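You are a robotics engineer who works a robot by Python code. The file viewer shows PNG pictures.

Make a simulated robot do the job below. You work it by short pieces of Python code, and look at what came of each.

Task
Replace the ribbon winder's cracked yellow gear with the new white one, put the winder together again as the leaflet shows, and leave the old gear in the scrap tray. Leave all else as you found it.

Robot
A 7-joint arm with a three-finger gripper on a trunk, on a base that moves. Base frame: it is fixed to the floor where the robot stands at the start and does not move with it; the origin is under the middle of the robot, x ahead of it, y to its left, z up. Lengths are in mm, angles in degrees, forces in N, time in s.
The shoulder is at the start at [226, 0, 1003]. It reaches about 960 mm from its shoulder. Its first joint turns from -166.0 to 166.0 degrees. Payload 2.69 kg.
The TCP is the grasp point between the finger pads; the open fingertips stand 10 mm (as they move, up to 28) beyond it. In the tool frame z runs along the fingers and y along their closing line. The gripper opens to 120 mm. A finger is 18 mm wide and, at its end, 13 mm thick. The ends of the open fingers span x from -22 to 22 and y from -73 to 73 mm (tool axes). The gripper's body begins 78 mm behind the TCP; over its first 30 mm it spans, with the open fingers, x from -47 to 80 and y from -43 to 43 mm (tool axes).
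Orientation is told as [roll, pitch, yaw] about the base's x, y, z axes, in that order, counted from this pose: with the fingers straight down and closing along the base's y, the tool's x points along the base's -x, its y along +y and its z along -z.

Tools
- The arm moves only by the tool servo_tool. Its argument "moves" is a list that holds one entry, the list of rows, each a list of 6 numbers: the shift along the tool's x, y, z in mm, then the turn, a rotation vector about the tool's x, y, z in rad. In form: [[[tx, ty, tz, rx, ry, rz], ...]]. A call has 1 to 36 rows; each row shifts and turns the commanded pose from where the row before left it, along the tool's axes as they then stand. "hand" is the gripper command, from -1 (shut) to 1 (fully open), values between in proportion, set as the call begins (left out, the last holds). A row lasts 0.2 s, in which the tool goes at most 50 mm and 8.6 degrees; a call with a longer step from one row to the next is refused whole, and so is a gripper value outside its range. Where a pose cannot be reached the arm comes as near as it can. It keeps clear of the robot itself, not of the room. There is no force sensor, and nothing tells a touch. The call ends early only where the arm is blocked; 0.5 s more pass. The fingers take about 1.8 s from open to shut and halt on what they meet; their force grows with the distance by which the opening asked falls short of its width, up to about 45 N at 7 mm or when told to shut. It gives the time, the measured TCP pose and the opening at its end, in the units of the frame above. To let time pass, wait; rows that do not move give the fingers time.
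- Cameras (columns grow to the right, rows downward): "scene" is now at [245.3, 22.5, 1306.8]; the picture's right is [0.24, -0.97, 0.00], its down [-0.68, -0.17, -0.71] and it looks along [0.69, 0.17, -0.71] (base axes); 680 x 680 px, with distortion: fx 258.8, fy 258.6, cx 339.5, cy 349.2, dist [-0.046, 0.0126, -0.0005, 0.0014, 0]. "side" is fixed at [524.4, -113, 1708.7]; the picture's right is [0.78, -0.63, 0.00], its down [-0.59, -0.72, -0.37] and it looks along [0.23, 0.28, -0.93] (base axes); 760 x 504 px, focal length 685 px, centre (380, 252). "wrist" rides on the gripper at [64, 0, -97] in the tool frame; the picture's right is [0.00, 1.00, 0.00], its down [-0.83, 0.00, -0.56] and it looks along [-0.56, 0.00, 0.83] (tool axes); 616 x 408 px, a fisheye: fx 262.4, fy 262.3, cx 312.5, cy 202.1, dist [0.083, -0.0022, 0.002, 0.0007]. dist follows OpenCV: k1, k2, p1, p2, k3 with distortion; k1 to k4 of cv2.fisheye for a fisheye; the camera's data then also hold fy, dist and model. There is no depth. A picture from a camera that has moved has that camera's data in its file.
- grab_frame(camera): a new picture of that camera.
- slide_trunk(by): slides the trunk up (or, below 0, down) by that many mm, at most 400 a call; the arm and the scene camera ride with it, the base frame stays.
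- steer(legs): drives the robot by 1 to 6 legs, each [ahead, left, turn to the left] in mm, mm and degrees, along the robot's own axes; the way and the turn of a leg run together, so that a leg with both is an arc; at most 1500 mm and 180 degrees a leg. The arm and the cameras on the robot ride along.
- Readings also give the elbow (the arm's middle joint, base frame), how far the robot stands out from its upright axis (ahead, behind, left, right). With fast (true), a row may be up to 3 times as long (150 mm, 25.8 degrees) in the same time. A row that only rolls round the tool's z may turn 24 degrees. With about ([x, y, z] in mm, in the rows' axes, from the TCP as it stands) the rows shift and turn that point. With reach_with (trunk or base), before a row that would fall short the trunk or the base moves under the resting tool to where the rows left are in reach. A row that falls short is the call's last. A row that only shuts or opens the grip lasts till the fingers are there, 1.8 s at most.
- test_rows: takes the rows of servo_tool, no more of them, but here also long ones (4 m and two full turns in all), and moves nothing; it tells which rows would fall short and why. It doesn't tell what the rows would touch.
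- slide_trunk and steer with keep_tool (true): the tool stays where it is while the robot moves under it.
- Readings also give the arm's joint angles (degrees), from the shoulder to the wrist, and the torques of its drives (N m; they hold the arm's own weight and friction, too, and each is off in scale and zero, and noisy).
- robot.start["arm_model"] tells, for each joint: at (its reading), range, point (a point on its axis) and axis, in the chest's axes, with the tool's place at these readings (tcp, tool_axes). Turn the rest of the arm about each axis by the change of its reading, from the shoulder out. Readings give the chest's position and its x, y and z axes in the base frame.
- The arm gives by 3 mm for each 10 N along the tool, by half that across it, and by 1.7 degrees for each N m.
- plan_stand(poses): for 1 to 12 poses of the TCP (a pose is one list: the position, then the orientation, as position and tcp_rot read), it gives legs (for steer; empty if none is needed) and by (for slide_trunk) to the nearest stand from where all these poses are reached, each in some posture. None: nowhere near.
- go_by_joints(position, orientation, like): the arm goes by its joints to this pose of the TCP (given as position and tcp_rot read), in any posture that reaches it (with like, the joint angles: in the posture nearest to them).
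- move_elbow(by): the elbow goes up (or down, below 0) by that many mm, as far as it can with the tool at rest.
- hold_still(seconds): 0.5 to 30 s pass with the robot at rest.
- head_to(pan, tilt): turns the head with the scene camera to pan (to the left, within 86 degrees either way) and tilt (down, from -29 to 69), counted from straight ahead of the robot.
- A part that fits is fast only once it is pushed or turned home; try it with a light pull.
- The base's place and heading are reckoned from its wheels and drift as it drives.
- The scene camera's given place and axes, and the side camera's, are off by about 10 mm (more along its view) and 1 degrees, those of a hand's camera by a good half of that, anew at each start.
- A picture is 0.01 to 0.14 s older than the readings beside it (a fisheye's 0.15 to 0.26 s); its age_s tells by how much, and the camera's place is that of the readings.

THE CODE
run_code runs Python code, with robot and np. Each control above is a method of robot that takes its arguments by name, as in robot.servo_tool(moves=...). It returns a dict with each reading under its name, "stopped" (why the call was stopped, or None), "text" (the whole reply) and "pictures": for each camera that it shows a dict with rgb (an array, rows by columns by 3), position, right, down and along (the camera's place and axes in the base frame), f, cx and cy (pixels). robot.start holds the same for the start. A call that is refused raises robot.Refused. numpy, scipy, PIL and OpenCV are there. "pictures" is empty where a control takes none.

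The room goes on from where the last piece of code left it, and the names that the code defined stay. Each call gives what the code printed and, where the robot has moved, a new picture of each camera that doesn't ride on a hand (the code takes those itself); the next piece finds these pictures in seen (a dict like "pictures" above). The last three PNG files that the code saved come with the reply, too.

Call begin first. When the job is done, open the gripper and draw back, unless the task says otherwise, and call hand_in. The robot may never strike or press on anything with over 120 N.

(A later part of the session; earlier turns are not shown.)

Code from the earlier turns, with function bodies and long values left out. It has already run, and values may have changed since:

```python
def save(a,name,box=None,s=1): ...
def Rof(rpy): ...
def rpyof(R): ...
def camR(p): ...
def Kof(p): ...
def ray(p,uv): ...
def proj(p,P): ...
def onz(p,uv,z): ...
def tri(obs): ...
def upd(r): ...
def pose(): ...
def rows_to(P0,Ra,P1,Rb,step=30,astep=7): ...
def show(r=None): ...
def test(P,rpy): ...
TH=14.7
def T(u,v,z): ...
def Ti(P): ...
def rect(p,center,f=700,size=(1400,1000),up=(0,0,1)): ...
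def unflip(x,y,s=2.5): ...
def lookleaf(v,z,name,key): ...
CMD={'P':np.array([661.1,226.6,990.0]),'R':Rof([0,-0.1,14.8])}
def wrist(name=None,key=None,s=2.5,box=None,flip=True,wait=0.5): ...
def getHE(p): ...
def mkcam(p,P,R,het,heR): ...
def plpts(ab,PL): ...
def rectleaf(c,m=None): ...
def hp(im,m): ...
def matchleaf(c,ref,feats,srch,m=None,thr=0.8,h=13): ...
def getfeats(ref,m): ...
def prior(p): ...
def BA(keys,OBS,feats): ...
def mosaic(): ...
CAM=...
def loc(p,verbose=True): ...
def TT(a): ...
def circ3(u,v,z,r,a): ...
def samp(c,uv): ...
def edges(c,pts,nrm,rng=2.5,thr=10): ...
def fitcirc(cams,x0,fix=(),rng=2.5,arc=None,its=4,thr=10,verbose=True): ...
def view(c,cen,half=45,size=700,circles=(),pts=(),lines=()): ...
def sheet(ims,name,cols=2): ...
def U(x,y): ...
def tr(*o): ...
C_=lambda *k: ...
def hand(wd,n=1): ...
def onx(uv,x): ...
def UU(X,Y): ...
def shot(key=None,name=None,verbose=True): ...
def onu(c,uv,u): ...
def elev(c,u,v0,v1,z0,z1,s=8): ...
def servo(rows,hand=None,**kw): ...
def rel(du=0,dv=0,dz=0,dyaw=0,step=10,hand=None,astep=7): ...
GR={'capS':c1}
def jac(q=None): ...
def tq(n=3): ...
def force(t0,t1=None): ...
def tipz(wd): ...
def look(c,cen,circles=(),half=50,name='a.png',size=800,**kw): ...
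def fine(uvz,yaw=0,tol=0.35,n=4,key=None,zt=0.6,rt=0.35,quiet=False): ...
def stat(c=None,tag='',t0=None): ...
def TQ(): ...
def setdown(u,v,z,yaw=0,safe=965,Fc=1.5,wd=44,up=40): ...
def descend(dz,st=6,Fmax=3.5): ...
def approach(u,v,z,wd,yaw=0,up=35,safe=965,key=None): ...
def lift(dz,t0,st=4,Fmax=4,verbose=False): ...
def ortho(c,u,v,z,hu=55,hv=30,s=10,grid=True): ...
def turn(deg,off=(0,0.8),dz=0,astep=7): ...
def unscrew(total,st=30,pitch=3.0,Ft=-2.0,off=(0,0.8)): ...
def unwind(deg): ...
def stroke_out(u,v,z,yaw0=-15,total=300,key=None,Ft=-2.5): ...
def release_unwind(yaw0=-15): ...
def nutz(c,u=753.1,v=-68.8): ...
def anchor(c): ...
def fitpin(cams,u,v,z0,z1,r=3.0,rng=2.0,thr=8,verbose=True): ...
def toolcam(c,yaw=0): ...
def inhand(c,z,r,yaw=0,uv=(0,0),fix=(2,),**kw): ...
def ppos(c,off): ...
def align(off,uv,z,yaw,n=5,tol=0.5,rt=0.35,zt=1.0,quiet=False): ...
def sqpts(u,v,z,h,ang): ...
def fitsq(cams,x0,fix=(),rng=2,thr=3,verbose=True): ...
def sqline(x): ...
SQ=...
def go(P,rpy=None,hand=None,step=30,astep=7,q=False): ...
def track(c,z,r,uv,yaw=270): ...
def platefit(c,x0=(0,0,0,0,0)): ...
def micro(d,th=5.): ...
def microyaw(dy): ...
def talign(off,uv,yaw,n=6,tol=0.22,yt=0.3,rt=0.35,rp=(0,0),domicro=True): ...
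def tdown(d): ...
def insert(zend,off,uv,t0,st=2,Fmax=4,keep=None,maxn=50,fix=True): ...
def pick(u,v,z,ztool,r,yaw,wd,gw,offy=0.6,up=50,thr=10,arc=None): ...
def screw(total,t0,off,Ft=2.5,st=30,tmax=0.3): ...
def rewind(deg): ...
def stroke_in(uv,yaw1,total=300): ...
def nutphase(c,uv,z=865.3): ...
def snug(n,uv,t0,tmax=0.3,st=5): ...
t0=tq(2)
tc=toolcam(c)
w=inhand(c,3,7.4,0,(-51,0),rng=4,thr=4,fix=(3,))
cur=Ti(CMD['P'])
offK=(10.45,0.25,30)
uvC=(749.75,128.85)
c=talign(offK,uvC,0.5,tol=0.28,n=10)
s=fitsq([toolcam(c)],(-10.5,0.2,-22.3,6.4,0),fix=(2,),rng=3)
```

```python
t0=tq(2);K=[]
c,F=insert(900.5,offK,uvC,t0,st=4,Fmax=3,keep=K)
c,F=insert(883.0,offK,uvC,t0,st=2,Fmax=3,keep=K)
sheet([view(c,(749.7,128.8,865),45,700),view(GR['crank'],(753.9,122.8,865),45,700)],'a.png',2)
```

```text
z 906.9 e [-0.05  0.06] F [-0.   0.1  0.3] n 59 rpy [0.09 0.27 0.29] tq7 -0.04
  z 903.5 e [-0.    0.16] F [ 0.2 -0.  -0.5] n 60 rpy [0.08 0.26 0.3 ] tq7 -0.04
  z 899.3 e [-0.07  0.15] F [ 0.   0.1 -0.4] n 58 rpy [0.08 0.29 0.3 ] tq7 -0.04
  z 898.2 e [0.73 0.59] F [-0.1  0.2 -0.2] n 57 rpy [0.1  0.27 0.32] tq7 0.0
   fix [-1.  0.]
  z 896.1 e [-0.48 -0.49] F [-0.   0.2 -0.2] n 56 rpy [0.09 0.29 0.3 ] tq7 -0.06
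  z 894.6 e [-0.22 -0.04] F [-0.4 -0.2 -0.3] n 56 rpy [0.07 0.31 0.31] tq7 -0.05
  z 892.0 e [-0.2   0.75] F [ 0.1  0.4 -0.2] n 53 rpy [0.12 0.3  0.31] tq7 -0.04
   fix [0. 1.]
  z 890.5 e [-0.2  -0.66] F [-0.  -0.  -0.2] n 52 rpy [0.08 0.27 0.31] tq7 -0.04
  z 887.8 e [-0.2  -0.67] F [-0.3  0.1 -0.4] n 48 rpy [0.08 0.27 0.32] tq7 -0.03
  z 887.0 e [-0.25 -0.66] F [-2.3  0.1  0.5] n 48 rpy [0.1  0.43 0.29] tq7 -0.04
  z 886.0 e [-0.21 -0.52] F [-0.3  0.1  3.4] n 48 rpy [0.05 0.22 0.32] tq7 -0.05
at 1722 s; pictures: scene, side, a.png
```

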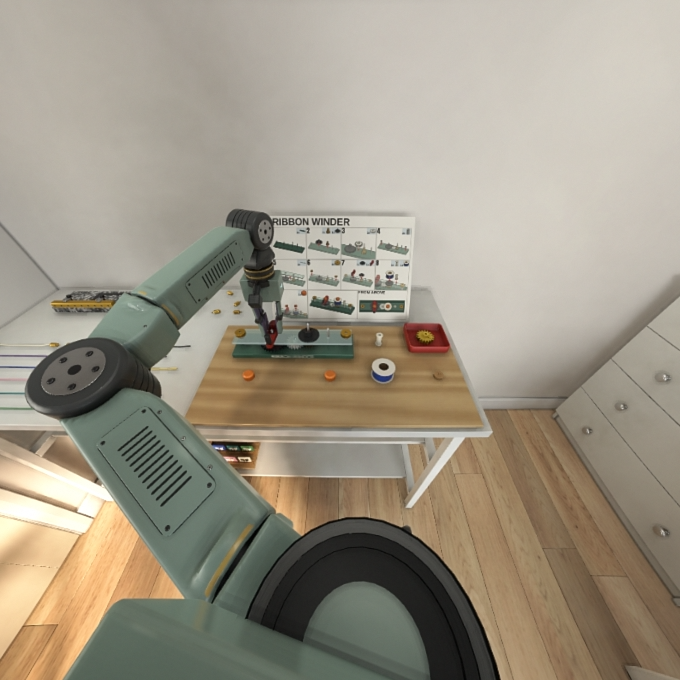

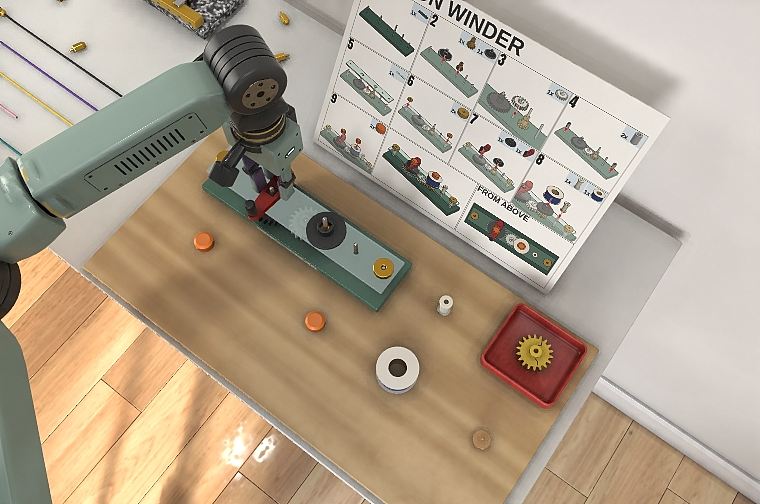

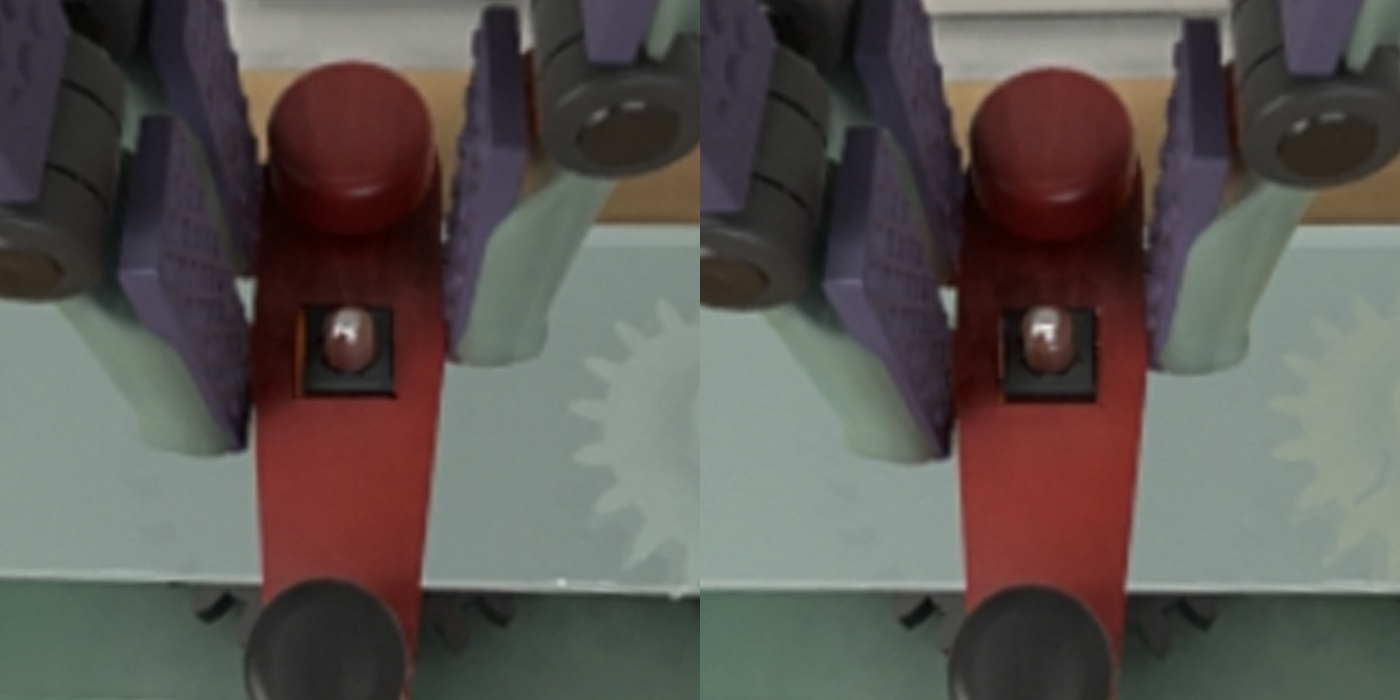

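```python
tdown(-1);hand(42,2);lift(20,tq(1),4)
c=shot('kset')
cur=Ti(CMD['P']);go(T(cur[0],cur[1],945),q=True,step=20)
go(T(767,-153,945),[0,0,TH],q=True);hand(32);shot('i0')
go(T(767,-153,945),[0,0,TH+90],q=True);shot('i1')
go(T(767,-153,895),q=True,step=18);shot('i2')
x=fitcirc(C_('i0','i1','i2'),(767,-153,843,3.3),rng=3)
x2=fitcirc(C_('i0','i1','i2'),(x[0],x[1],x[2],9),rng=2)
sheet([view(CAM[k],(767,-153,835),30,600,circles=[x,x2]) for k in('i0','i1','i2')],'a.png',3)
c=GR['roller'];print(Ti(c['P']),rpyof(c['R'])-[0,0,TH],c['width'])
y=inhand(c,3.3,3.3,0,(0,0.5));y2=inhand(c,3.3,9,0,(0,0.5),fix=(3,))
sheet([CAM['i2']['rgb'][::-1,::-1],CAM['kset']['rgb'][::-1,::-1]],'b.png',2)
```

```text
loc n 62 rms 0.06 tcp [761.11 129.86 903.46] rpy [0.05 0.23 0.3 ] -cmd [0.67 3.28 0.46]
loc n 68 rms 0.06 tcp [ 767.64 -149.99  948.24] rpy [ 0.32  0.33 -0.1 ] -cmd [0.64 3.01 3.24]
loc n 85 rms 0.04 tcp [ 767.29 -149.77  946.39] rpy [ 0.49 -0.15 89.98] -cmd [0.29 3.23 1.39]
loc n 56 rms 0.05 tcp [ 766.59 -148.04  896.04] rpy [ 0.5  -0.13 89.95] -cmd [-0.41  4.96  1.04]
circle [ 766.42 -154.47  842.08    3.18] n 216 mad 0.12
circle [ 766.41 -154.39  841.57    9.14] n 211 mad 0.21
[753.7  -22.61 882.22] [-0.15 -0.12 89.86] 15.2
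circle [-0.26  1.07  3.3   3.27] n 72 mad 0.15
circle [-0.49  1.14  3.6   9.  ] n 61 mad 0.20
at 1738 s; pictures: scene, side, a.png, b.png
```

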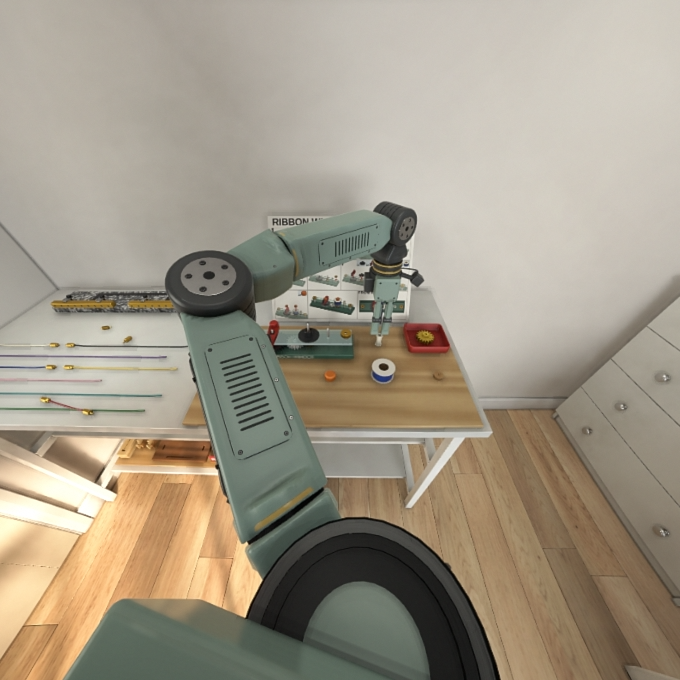

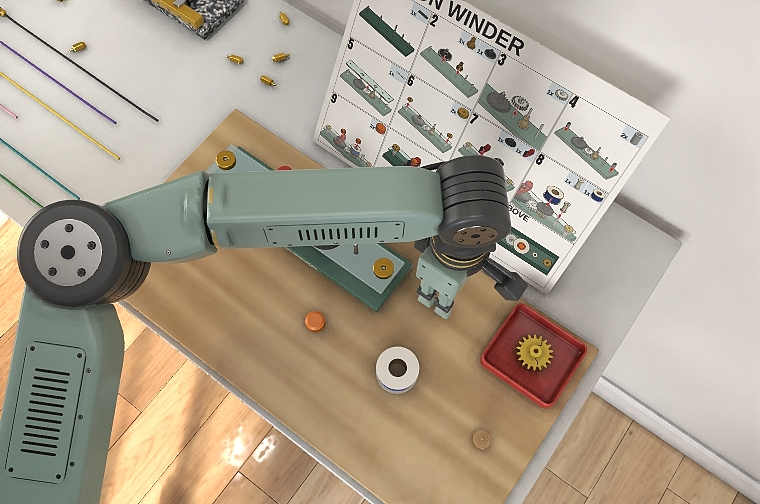

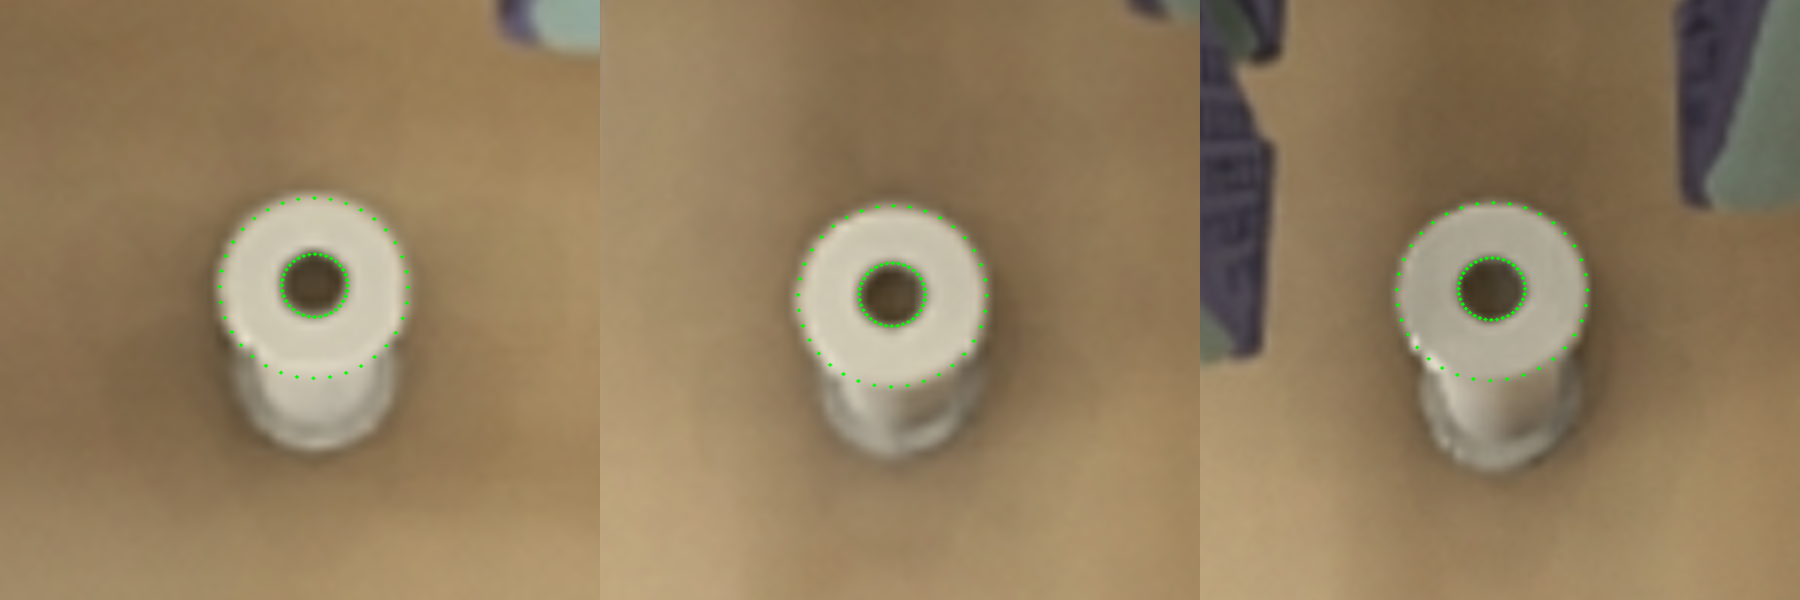

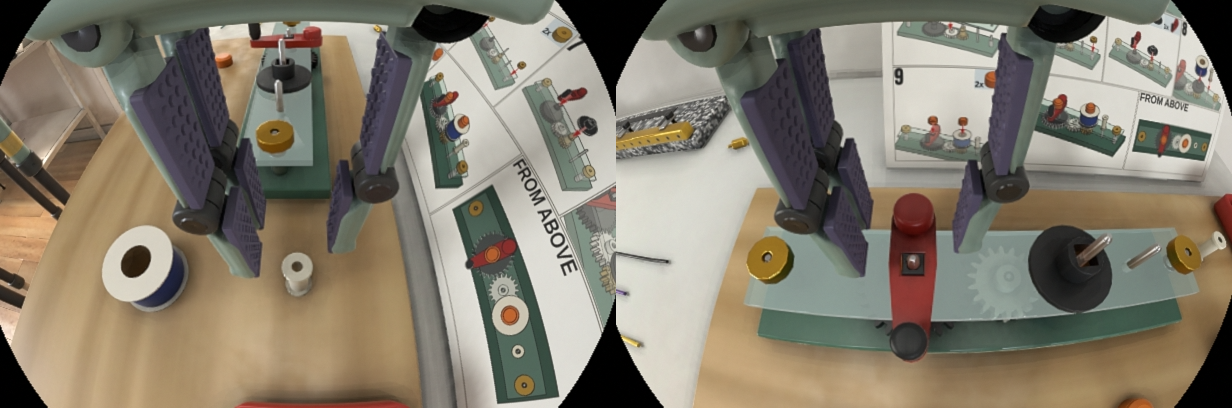

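```python
c,t0=pick(766.4,-154.45,840.3,2.4,3.25,90,32,13,offy=1.0,up=45,thr=10)
lift(12,t0,4)
c=shot('rh');tc=toolcam(c)
y=inhand(c,2.5,3.25,0,(0,1));y2=inhand(c,2.5,9,0,(0,1),fix=(3,))
sheet([view(tc,(0,0,-12),30,800,circles=[y,(y[0],y[1],-30,9)]),view(toolcam(GR['roller']),(0,0,-12),30,800,circles=[y,(y[0],y[1],-30,9)])],'a.png',2)
```

```text
fine 2 n 49 e [-0.56 -0.68 -0.14] rot [-0.12 -0.05  0.08] cmd [ 768.31 -157.51  884.8 ]
circle [-1.25  1.41  2.4   3.26] n 72 mad 0.13
circle [0.04 1.4  2.4  3.27] n 72 mad 0.11
grip n 21 true [ 767.9  -154.97  840.43] t-c [-0.41  3.54  0.62] rpy [-0.12 -0.1  89.91] w 15.8 F [-0.08 -0.04 -0.28]
loc n 28 rms 0.06 tcp [ 768.01 -155.76  852.15] rpy [-0.03 -0.12 89.94] -cmd [-0.3   2.75  0.34]
circle [-0.02  0.96  2.5   3.24] n 72 mad 0.11
circle [0.81 1.14 1.19 9.  ] n 61 mad 0.24
at 1756 s; pictures: scene, side, a.png
```

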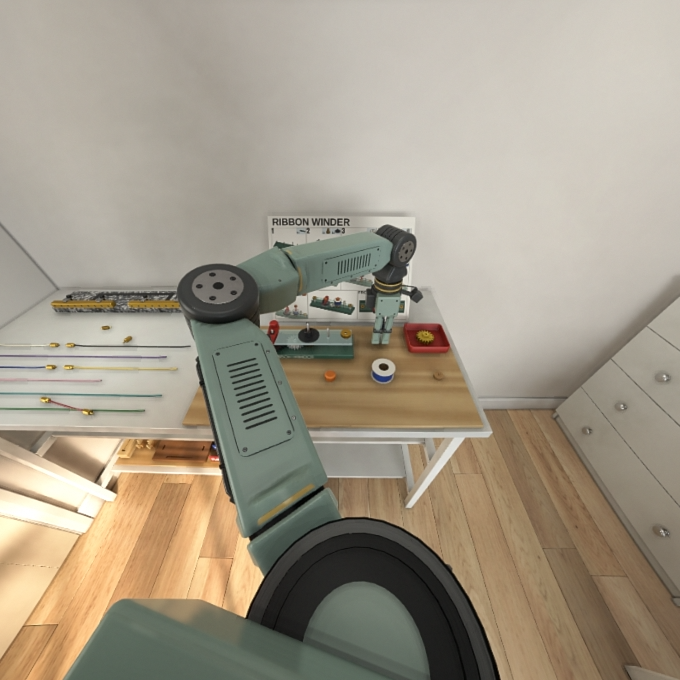

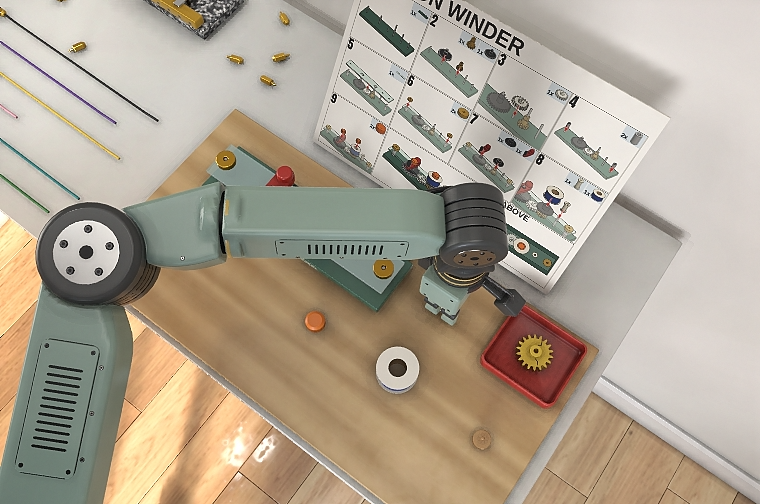

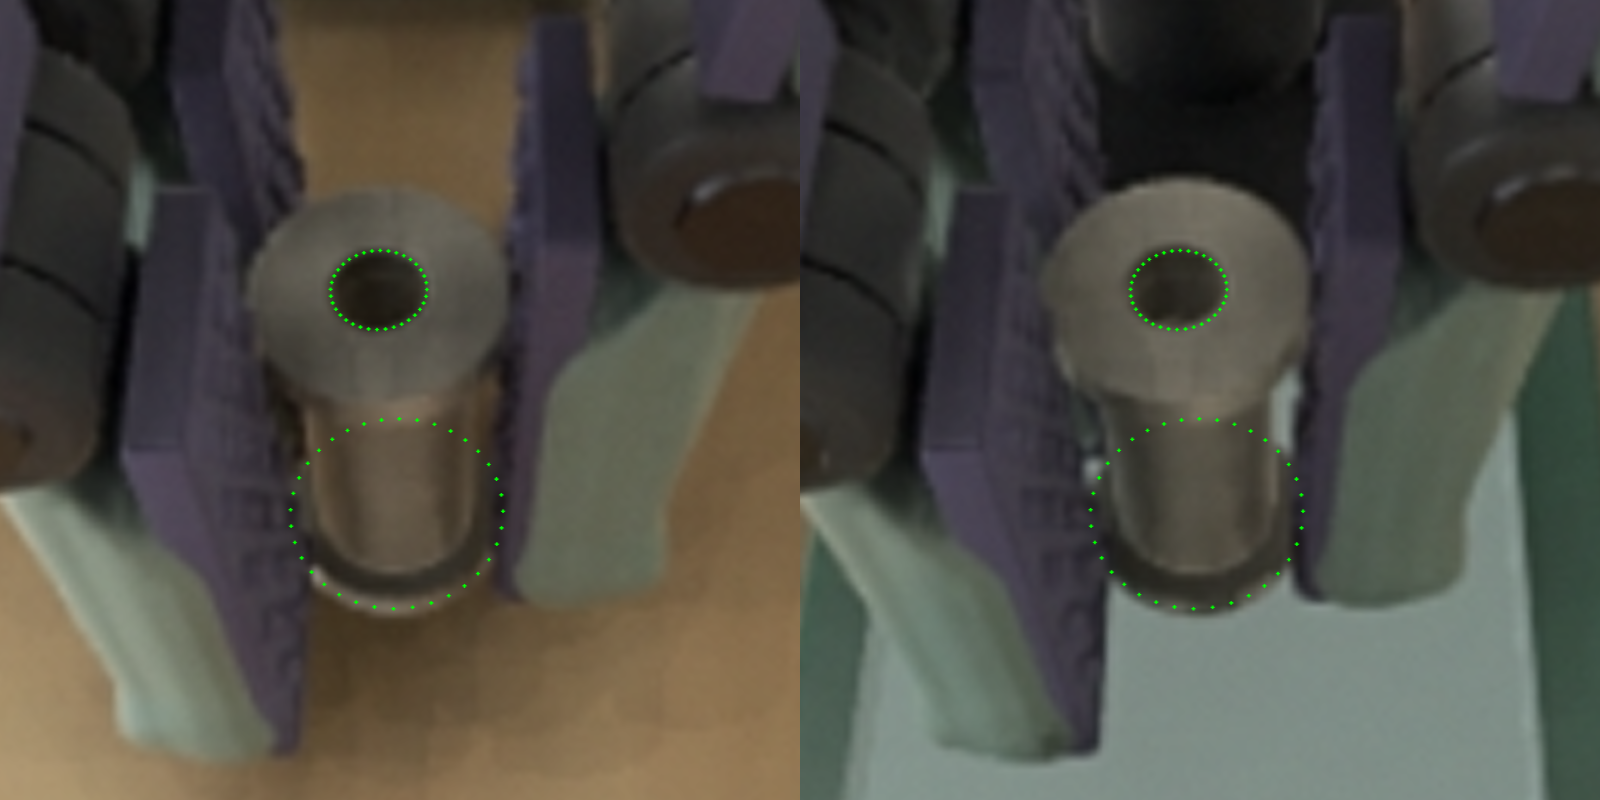

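```python
cur=Ti(CMD['P']);go(T(cur[0],cur[1],945),q=True,step=20)
offR=(0.1,1.0,31);uvr=(749.35,-17.1)
go(T(750.5,-20,945),[0,0,TH+90],q=True,step=25);go(T(750.5,-20,916),q=True,step=10)
c=talign(offR,uvr,90,tol=0.25,n=10,yt=1.5)
y=inhand(c,2.5,3.25,0,(0,1))
xr=fitpin([c]+C_('h1','h2','v3','v4'),749.3,-17.1,858,876)
look(c,(749.3,-17.1,885),half=40,name='a.png')
```

```text
talign 0 n 52 e [ 0.58 -0.08] rot(tool) [ 0.32  0.13 -0.08] z 916.5
 talign 1 n 52 e [-0.22  0.88] rot(tool) [ 0.33  0.1  -0.24] z 916.0
 talign 2 n 52 e [-0.21 -0.2 ] rot(tool) [ 0.33  0.09 -0.25] z 915.9
circle [-0.03  0.96  2.5   3.23] n 72 mad 0.12
pin [749.49 -17.18   2.94] n 95 mad 0.13
at 1764 s; pictures: scene, side, a.png
```

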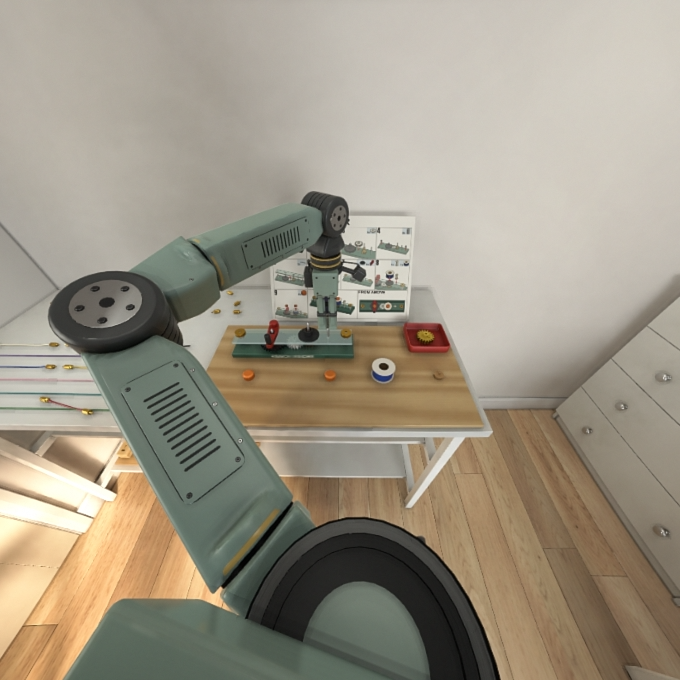

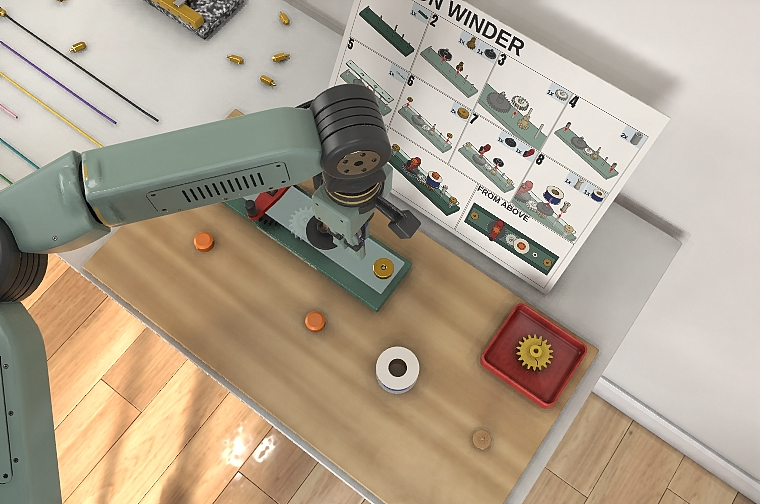

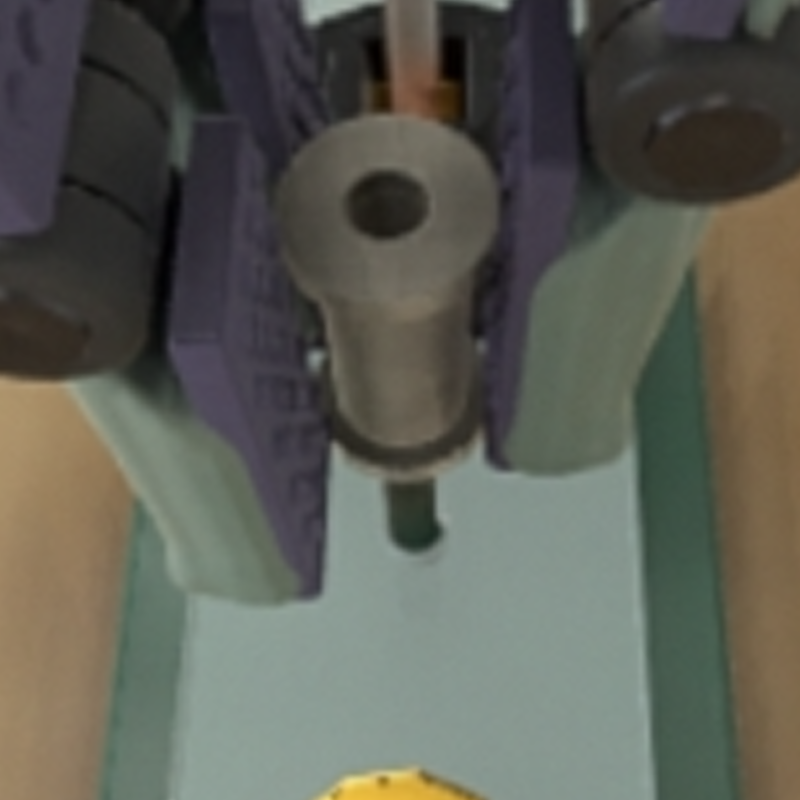

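```python
t0=tq(2);K=[]
c,F=insert(906,offR,uvr,t0,st=2,Fmax=3,keep=K)
if F[2]<3:c,F=insert(889,offR,uvr,t0,st=3,Fmax=3,keep=K)
if F[2]<3:c,F=insert(884.0,offR,uvr,t0,st=1,Fmax=2,keep=K)
y=inhand(c,2.5,3.25,0,(0,1))
sheet([view(c,(749.3,-17.1,870),40,700),view(GR['roller'],(752.7,-22.7,870),40,700)],'a.png',2)
```

```text
z 914.8 e [-1.26 -0.16] F [ 0.5 -0.  -0.5] n 52 rpy [ 0.32 -0.09 89.76] tq7 -0.05
   fix [0. 1.]
  z 912.1 e [-0.19 -0.11] F [ 0.3  0.2 -0.1] n 50 rpy [ 0.3  -0.09 89.75] tq7 -0.04
  z 910.4 e [-0.16 -0.9 ] F [ 0.1 -0.2  0.3] n 49 rpy [ 0.32 -0.07 89.75] tq7 -0.05
   fix [1. 0.]
  z 908.3 e [-0.15  0.12] F [ 0.2  0.2 -0.3] n 49 rpy [ 0.32 -0.1  89.76] tq7 -0.05
  z 906.3 e [0.59 0.08] F [0.1 0.1 0.3] n 49 rpy [ 0.28 -0.08 89.77] tq7 -0.02
  z 904.2 e [0.58 0.08] F [ 0.6  0.1 -0.9] n 49 rpy [ 0.32 -0.1  89.76] tq7 -0.05
  z 901.2 e [0.58 0.1 ] F [ 0.8  0.2 -0.8] n 49 rpy [ 0.32 -0.09 89.76] tq7 -0.04
  z 898.1 e [0.56 0.1 ] F [ 0.6  0.  -0.7] n 49 rpy [ 0.33 -0.1  89.77] tq7 -0.04
  z 896.1 e [0.56 0.1 ] F [ 0.4  0.1 -0.5] n 46 rpy [ 0.32 -0.09 89.76] tq7 -0.04
  z 892.9 e [0.54 0.07] F [ 0.4  0.1 -0.3] n 45 rpy [ 0.31 -0.09 89.76] tq7 -0.05
  z 889.9 e [0.52 0.11] F [ 0.5  0.2 -0.5] n 43 rpy [ 0.31 -0.1  89.77] tq7 -0.05
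  z 886.8 e [0.5  0.18] F [ 0.4  0.2 -0.4] n 42 rpy [ 0.3  -0.11 89.78] tq7 -0.03
  z 885.9 e [0.52 0.17] F [ 0.8  0.3 -0.5] n 41 rpy [ 0.31 -0.1  89.77] tq7 -0.04
  z 884.8 e [0.53 0.19] F [ 0.9  0.2 -0.7] n 40 rpy [ 0.32 -0.09 89.77] tq7 -0.04
  z 883.9 e [0.5 0.2] F [ 0.9  0.1 -0.2] n 39 rpy [ 0.3  -0.11 89.78] tq7 -0.04
circle [-0.09  0.99  2.5   3.21] n 72 mad 0.21
at 1781 s; pictures: scene, side, a.png
```

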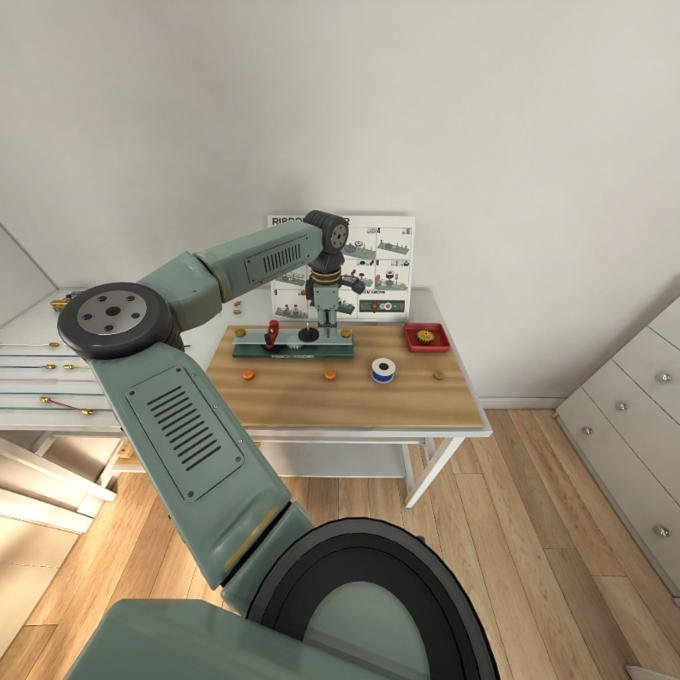

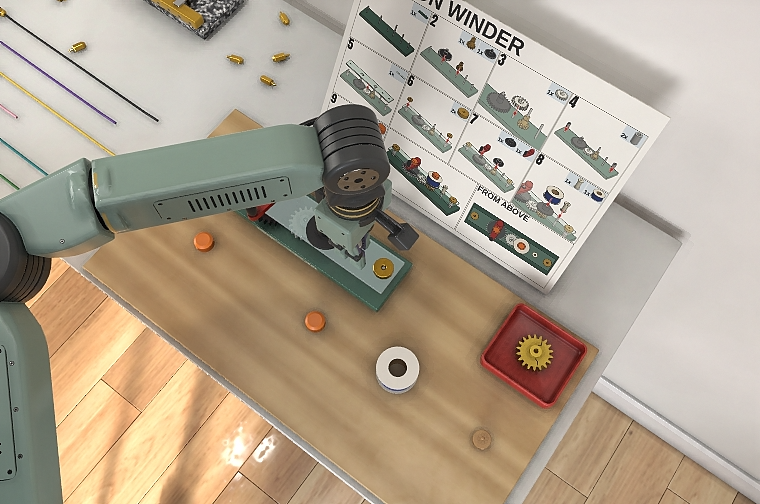

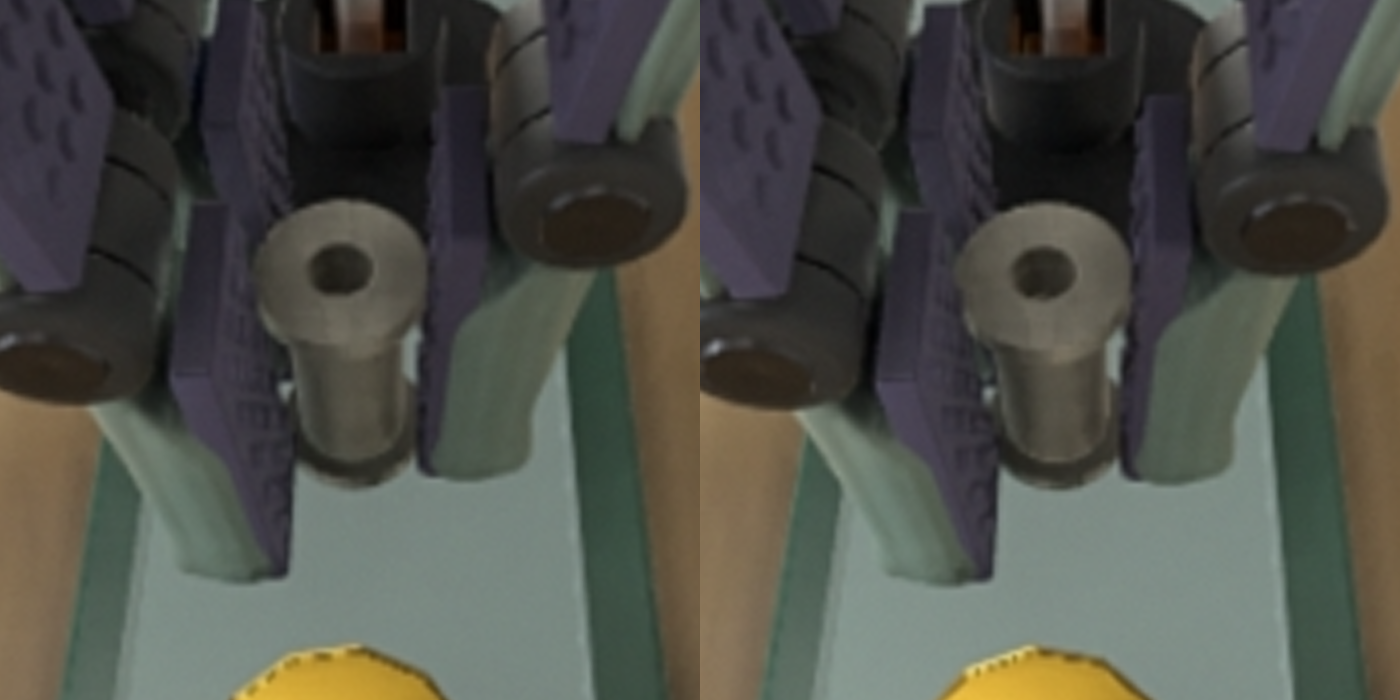

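```python
tdown(1);print(force(t0,tq(1)))
hand(32,2);lift(40,tq(1),5)
c=shot('rset')
cur=Ti(CMD['P']);go(T(cur[0],cur[1],945),q=True,step=20)
c=shot('rset2')
x=fitcirc(C_('rset','rset2'),(749.4,-17.1,885.5,3.25),fix=(3,))
go(T(655,-154,945),[0,0,TH+90],q=True);hand(74);shot('j0')
go(T(655,-154,895),q=True,step=18);shot('j1')
xs=fitcirc(C_('j0','j1','i1','i2'),(655,-154,839,11.5),rng=4)
xs2=fitcirc(C_('j0','j1','i1','i2'),(xs[0],xs[1],xs[2],28.2),rng=2)
sheet([view(CAM[k],(655,-154,830),45,600,circles=[xs,xs2]) for k in('j0','j1','i2')],'a.png',3)
c=GR['spool'];print(Ti(c['P']),rpyof(c['R'])-[0,0,TH],c['width'])
y=inhand(c,-3,11.5,0,(0,0.7));y2=inhand(c,-3,28.2,0,(0,0.7))
```

```text
[0.98 0.2  1.64]
loc n 55 rms 0.03 tcp [749.9  -17.39 922.1 ] rpy [ 0.29 -0.12 89.75] -cmd [-0.2   2.72  0.1 ]
loc n 62 rms 0.04 tcp [750.56 -16.56 945.54] rpy [ 0.28 -0.12 89.75] -cmd [0.46 3.55 0.54]
circle [748.84 -17.54 885.98   3.25] n 144 mad 0.13
loc n 73 rms 0.03 tcp [ 655.73 -150.92  945.99] rpy [ 0.28 -0.11 89.75] -cmd [0.73 3.08 0.99]
loc n 45 rms 0.03 tcp [ 654.63 -150.67  895.93] rpy [ 0.25 -0.12 89.77] -cmd [-0.37  3.33  0.93]
circle [ 656.76 -153.8   837.88   11.94] n 288 mad 0.11
circle [ 656.78 -153.78  837.75   28.02] n 288 mad 0.12
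[752.41  27.86 890.1 ] [-0.28 -0.05 89.97] 54.8
circle [ 0.44  0.66 -3.   12.09] n 72 mad 0.12
circle [ 0.23  0.7  -3.   28.14] n 70 mad 0.15
at 1796 s; pictures: scene, side, a.png
```

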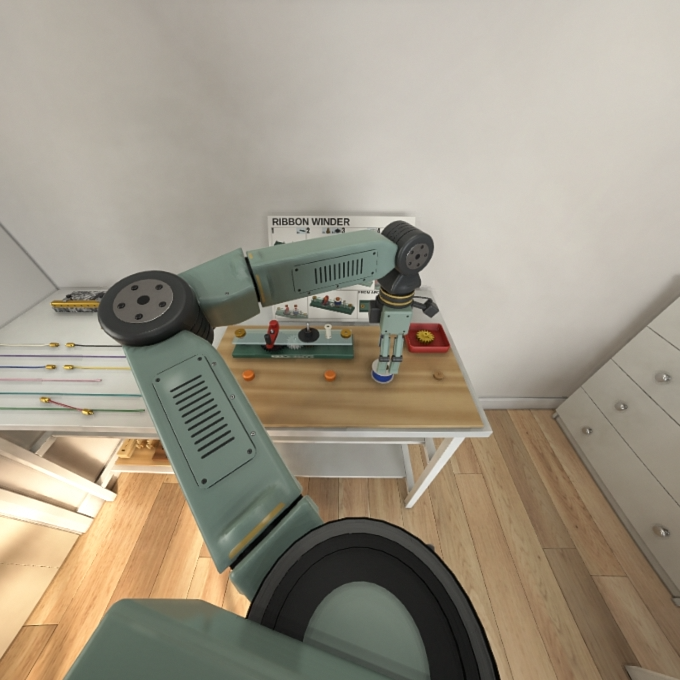

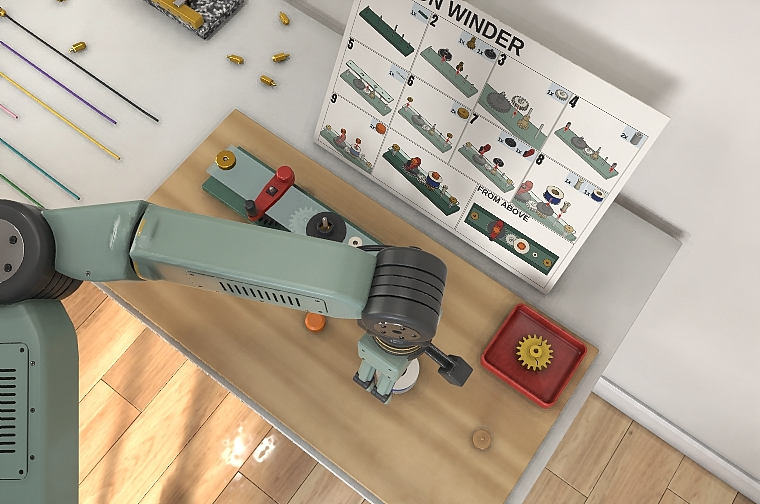

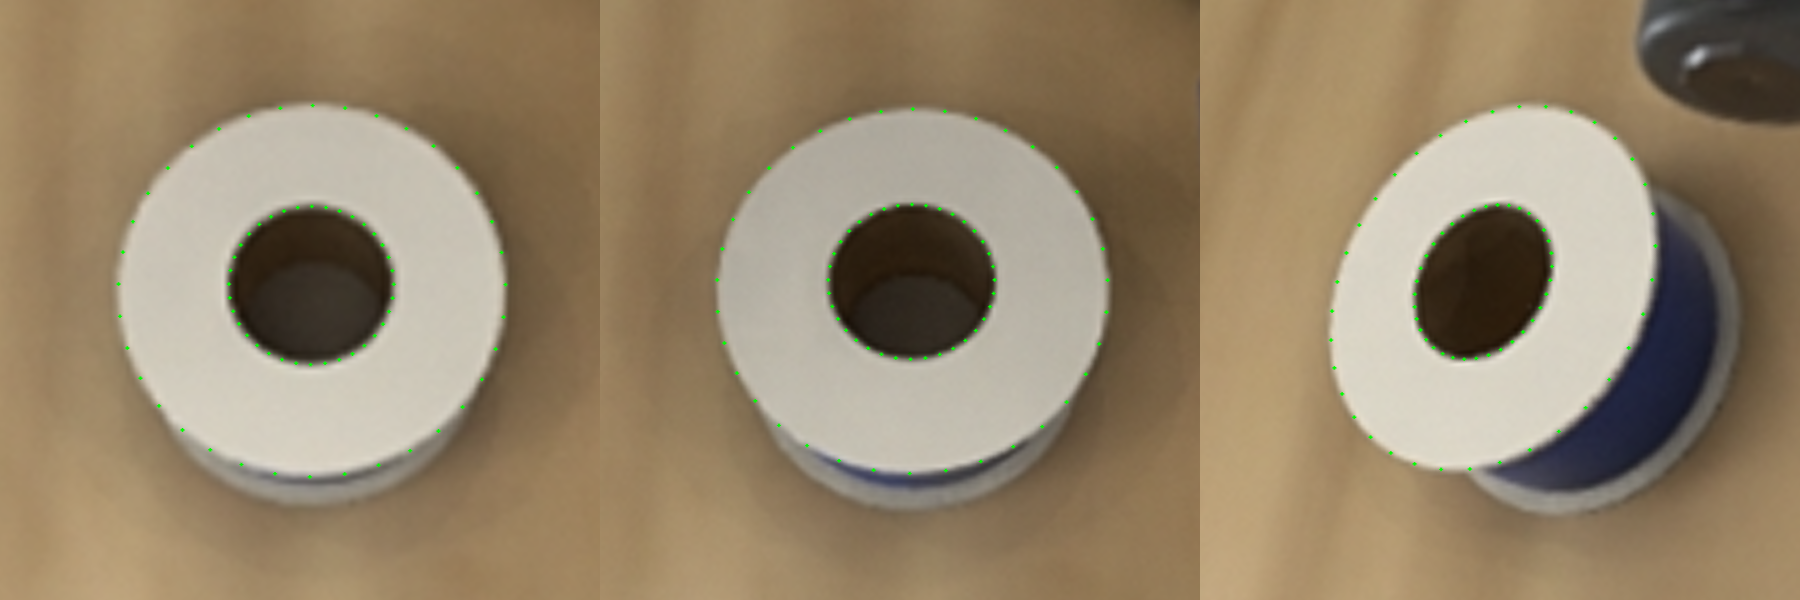

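```python
c,t0=pick(656.77,-153.8,841.2,-3.3,12.0,90,74,51,offy=0.7,up=45,thr=10)
lift(12,t0,4)
c=shot('sh');tc=toolcam(c)
y=inhand(c,-3.3,12,0,(0,0.7));y2=inhand(c,-3.3,28.05,0,(0,0.7),fix=(3,))
sheet([view(tc,(0,0,-12),45,800,circles=[y,y2,(y[0],y[1],-32,28)]),view(toolcam(GR['spool']),(0,0,-12),45,800,circles=[y,y2,(y[0],y[1],-32,28)])],'a.png',2)
```

```text
fine 2 n 39 e [-0.06 -0.59 -0.47] rot [-0.1  -0.22  0.19] cmd [ 657.44 -156.83  885.58]
circle [-1.47 -0.24 -3.3  11.91] n 72 mad 0.12
circle [ 0.57  1.26 -3.3  12.04] n 72 mad 0.12
grip n 18 true [ 658.28 -154.32  840.59] t-c [-0.16  3.5   0.01] rpy [ 0.16 -0.11 89.81] w 55.0 F [-0.04 -0.09 -0.07]
loc n 28 rms 0.03 tcp [ 658.35 -154.41  852.8 ] rpy [ 0.11 -0.14 89.84] -cmd [-0.1   3.41  0.22]
circle [ 0.44  0.76 -3.3  12.05] n 72 mad 0.10
circle [ 0.36  0.82 -3.43 28.05] n 72 mad 0.21
at 1813 s; pictures: scene, side, a.png
```

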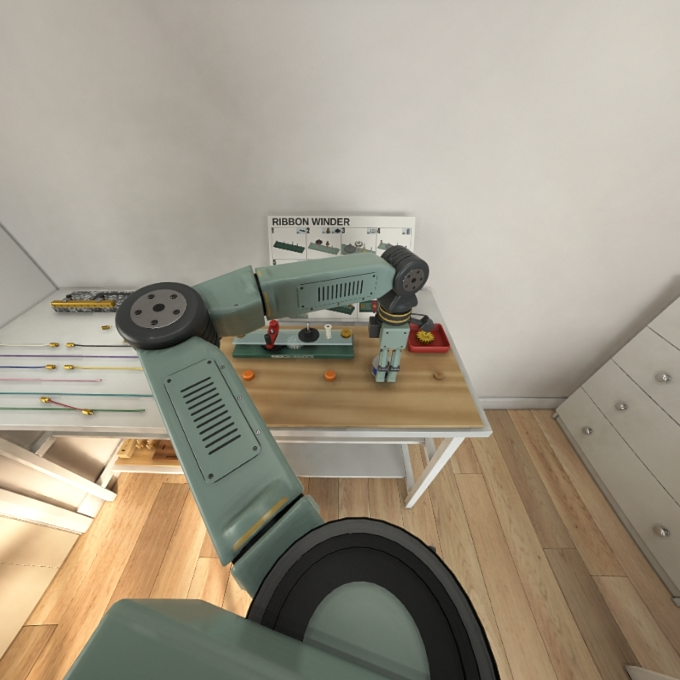

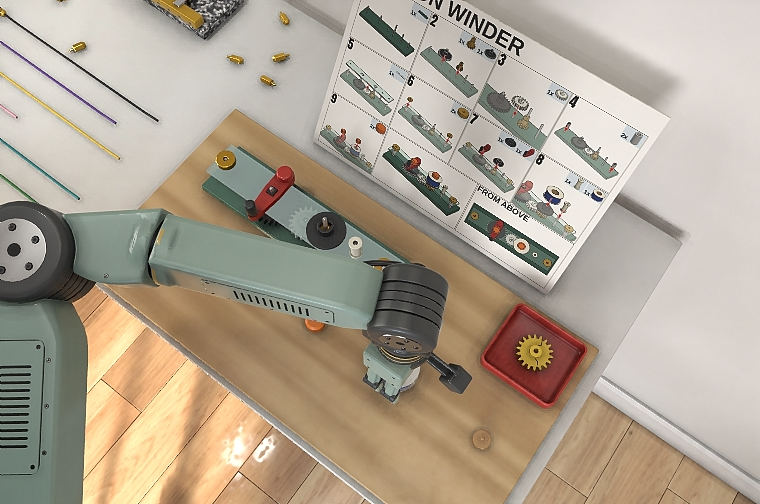

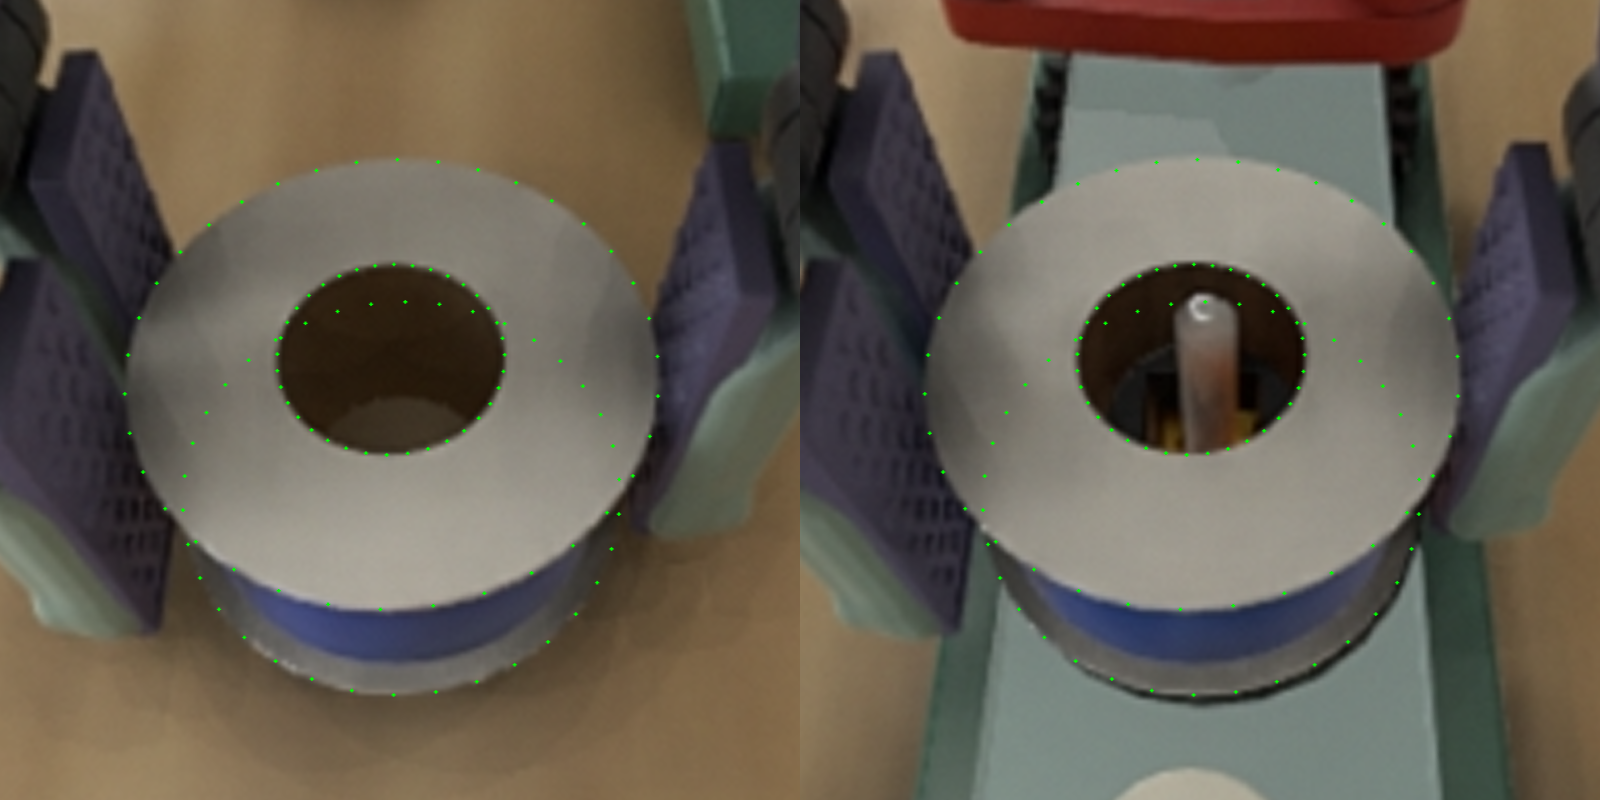

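```python
cur=Ti(CMD['P']);go(T(cur[0],cur[1],948),q=True,step=20)
offS=(-0.4,0.8,32);uvS=(749.35,34.05)
go(T(750.3,30.5,948),[0,0,TH+90],q=True,step=25);go(T(750.3,30.5,934),q=True,step=10)
c=talign(offS,uvS,90,tol=0.3,n=8,yt=1.5)
t0=tq(2);K=[]
c,F=insert(911,offS,uvS,t0,st=4,Fmax=3,keep=K)
if F[2]<3:c,F=insert(902,offS,uvS,t0,st=2,Fmax=3,keep=K)
if F[2]<3:c,F=insert(895,offS,uvS,t0,st=3,Fmax=3,keep=K)
if F[2]<3:c,F=insert(888,offS,uvS,t0,st=1,Fmax=2.5,keep=K)
y=inhand(c,-3.3,28.05,0,(0,0.7),fix=(3,))
sheet([view(c,(749.3,34,875),50,700),view(GR['spool'],(752.4,28.5,875),50,700)],'a.png',2)
```

```text
talign 0 n 43 e [-0.16 -1.04] rot(tool) [ 0.25  0.14 -0.22] z 935.1
 talign 1 n 43 e [-0.16  1.06] rot(tool) [ 0.24  0.14 -0.25] z 935.2
 talign 2 n 43 e [-0.16 -0.02] rot(tool) [ 0.25  0.13 -0.24] z 935.0
  z 931.3 e [-0.21  0.13] F [-0.1  0.2  0.1] n 42 rpy [ 0.26 -0.14 89.77] tq7 -0.04
  z 927.5 e [-0.27  0.2 ] F [-0.1 -0.1 -0.1] n 39 rpy [ 0.25 -0.13 89.76] tq7 -0.05
  z 923.6 e [-0.29  0.29] F [-0.1  0.1 -0.2] n 39 rpy [ 0.24 -0.14 89.75] tq7 -0.03
  z 919.0 e [-0.25  0.29] F [ 0.   0.1 -0.1] n 37 rpy [ 0.21 -0.16 89.78] tq7 -0.04
  z 914.5 e [-0.31  0.07] F [0.2 0.2 0.2] n 36 rpy [ 0.21 -0.16 89.78] tq7 -0.05
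  z 911.2 e [-0.28 -0.01] F [ 0.5  0.1 -0.6] n 35 rpy [ 0.22 -0.14 89.77] tq7 -0.05
  z 907.2 e [0.67 0.08] F [ 0.3  0.2 -0.6] n 34 rpy [ 0.22 -0.14 89.79] tq7 -0.05
  z 905.1 e [0.63 0.1 ] F [ 0.3  0.2 -0.1] n 33 rpy [ 0.22 -0.16 89.79] tq7 -0.05
  z 902.9 e [0.59 0.11] F [ 0.2  0.2 -0.2] n 30 rpy [ 0.21 -0.17 89.8 ] tq7 -0.03
  z 900.9 e [0.6  0.15] F [ 0.1  0.2 -0.2] n 29 rpy [ 0.23 -0.17 89.81] tq7 -0.04
  z 897.8 e [0.64 0.1 ] F [ 0.2  0.1 -0.3] n 29 rpy [ 0.23 -0.16 89.79] tq7 -0.04
  z 894.7 e [0.61 0.16] F [ 0.4  0.2 -0.6] n 27 rpy [ 0.25 -0.18 89.82] tq7 -0.06
  z 893.6 e [0.62 0.15] F [ 0.4  0.2 -0.4] n 27 rpy [ 0.25 -0.18 89.81] tq7 -0.04
  z 892.6 e [0.62 1.17] F [ 0.7  0.1 -0.5] n 26 rpy [ 0.26 -0.18 89.81] tq7 -0.04
   fix [-1.  0.]
  z 892.5 e [ 0.18 -0.36] F [ 0.5  0.3 -0.4] n 24 rpy [ 0.25 -0.18 89.8 ] tq7 -0.04
  z 890.6 e [ 0.16 -0.4 ] F [0.8 0.3 0.1] n 24 rpy [ 0.22 -0.16 89.79] tq7 -0.03
  z 890.6 e [ 0.16 -0.37] F [0.6 0.4 2.4] n 24 rpy [ 0.17 -0.18 89.8 ] tq7 -0.04
  z 890.6 e [ 0.16 -0.36] F [0.9 0.5 4.2] n 24 rpy [ 0.14 -0.19 89.81] tq7 -0.05
circle [ 0.29  0.79 -3.35 28.05] n 71 mad 0.14
at 1839 s; pictures: scene, side, a.png
```

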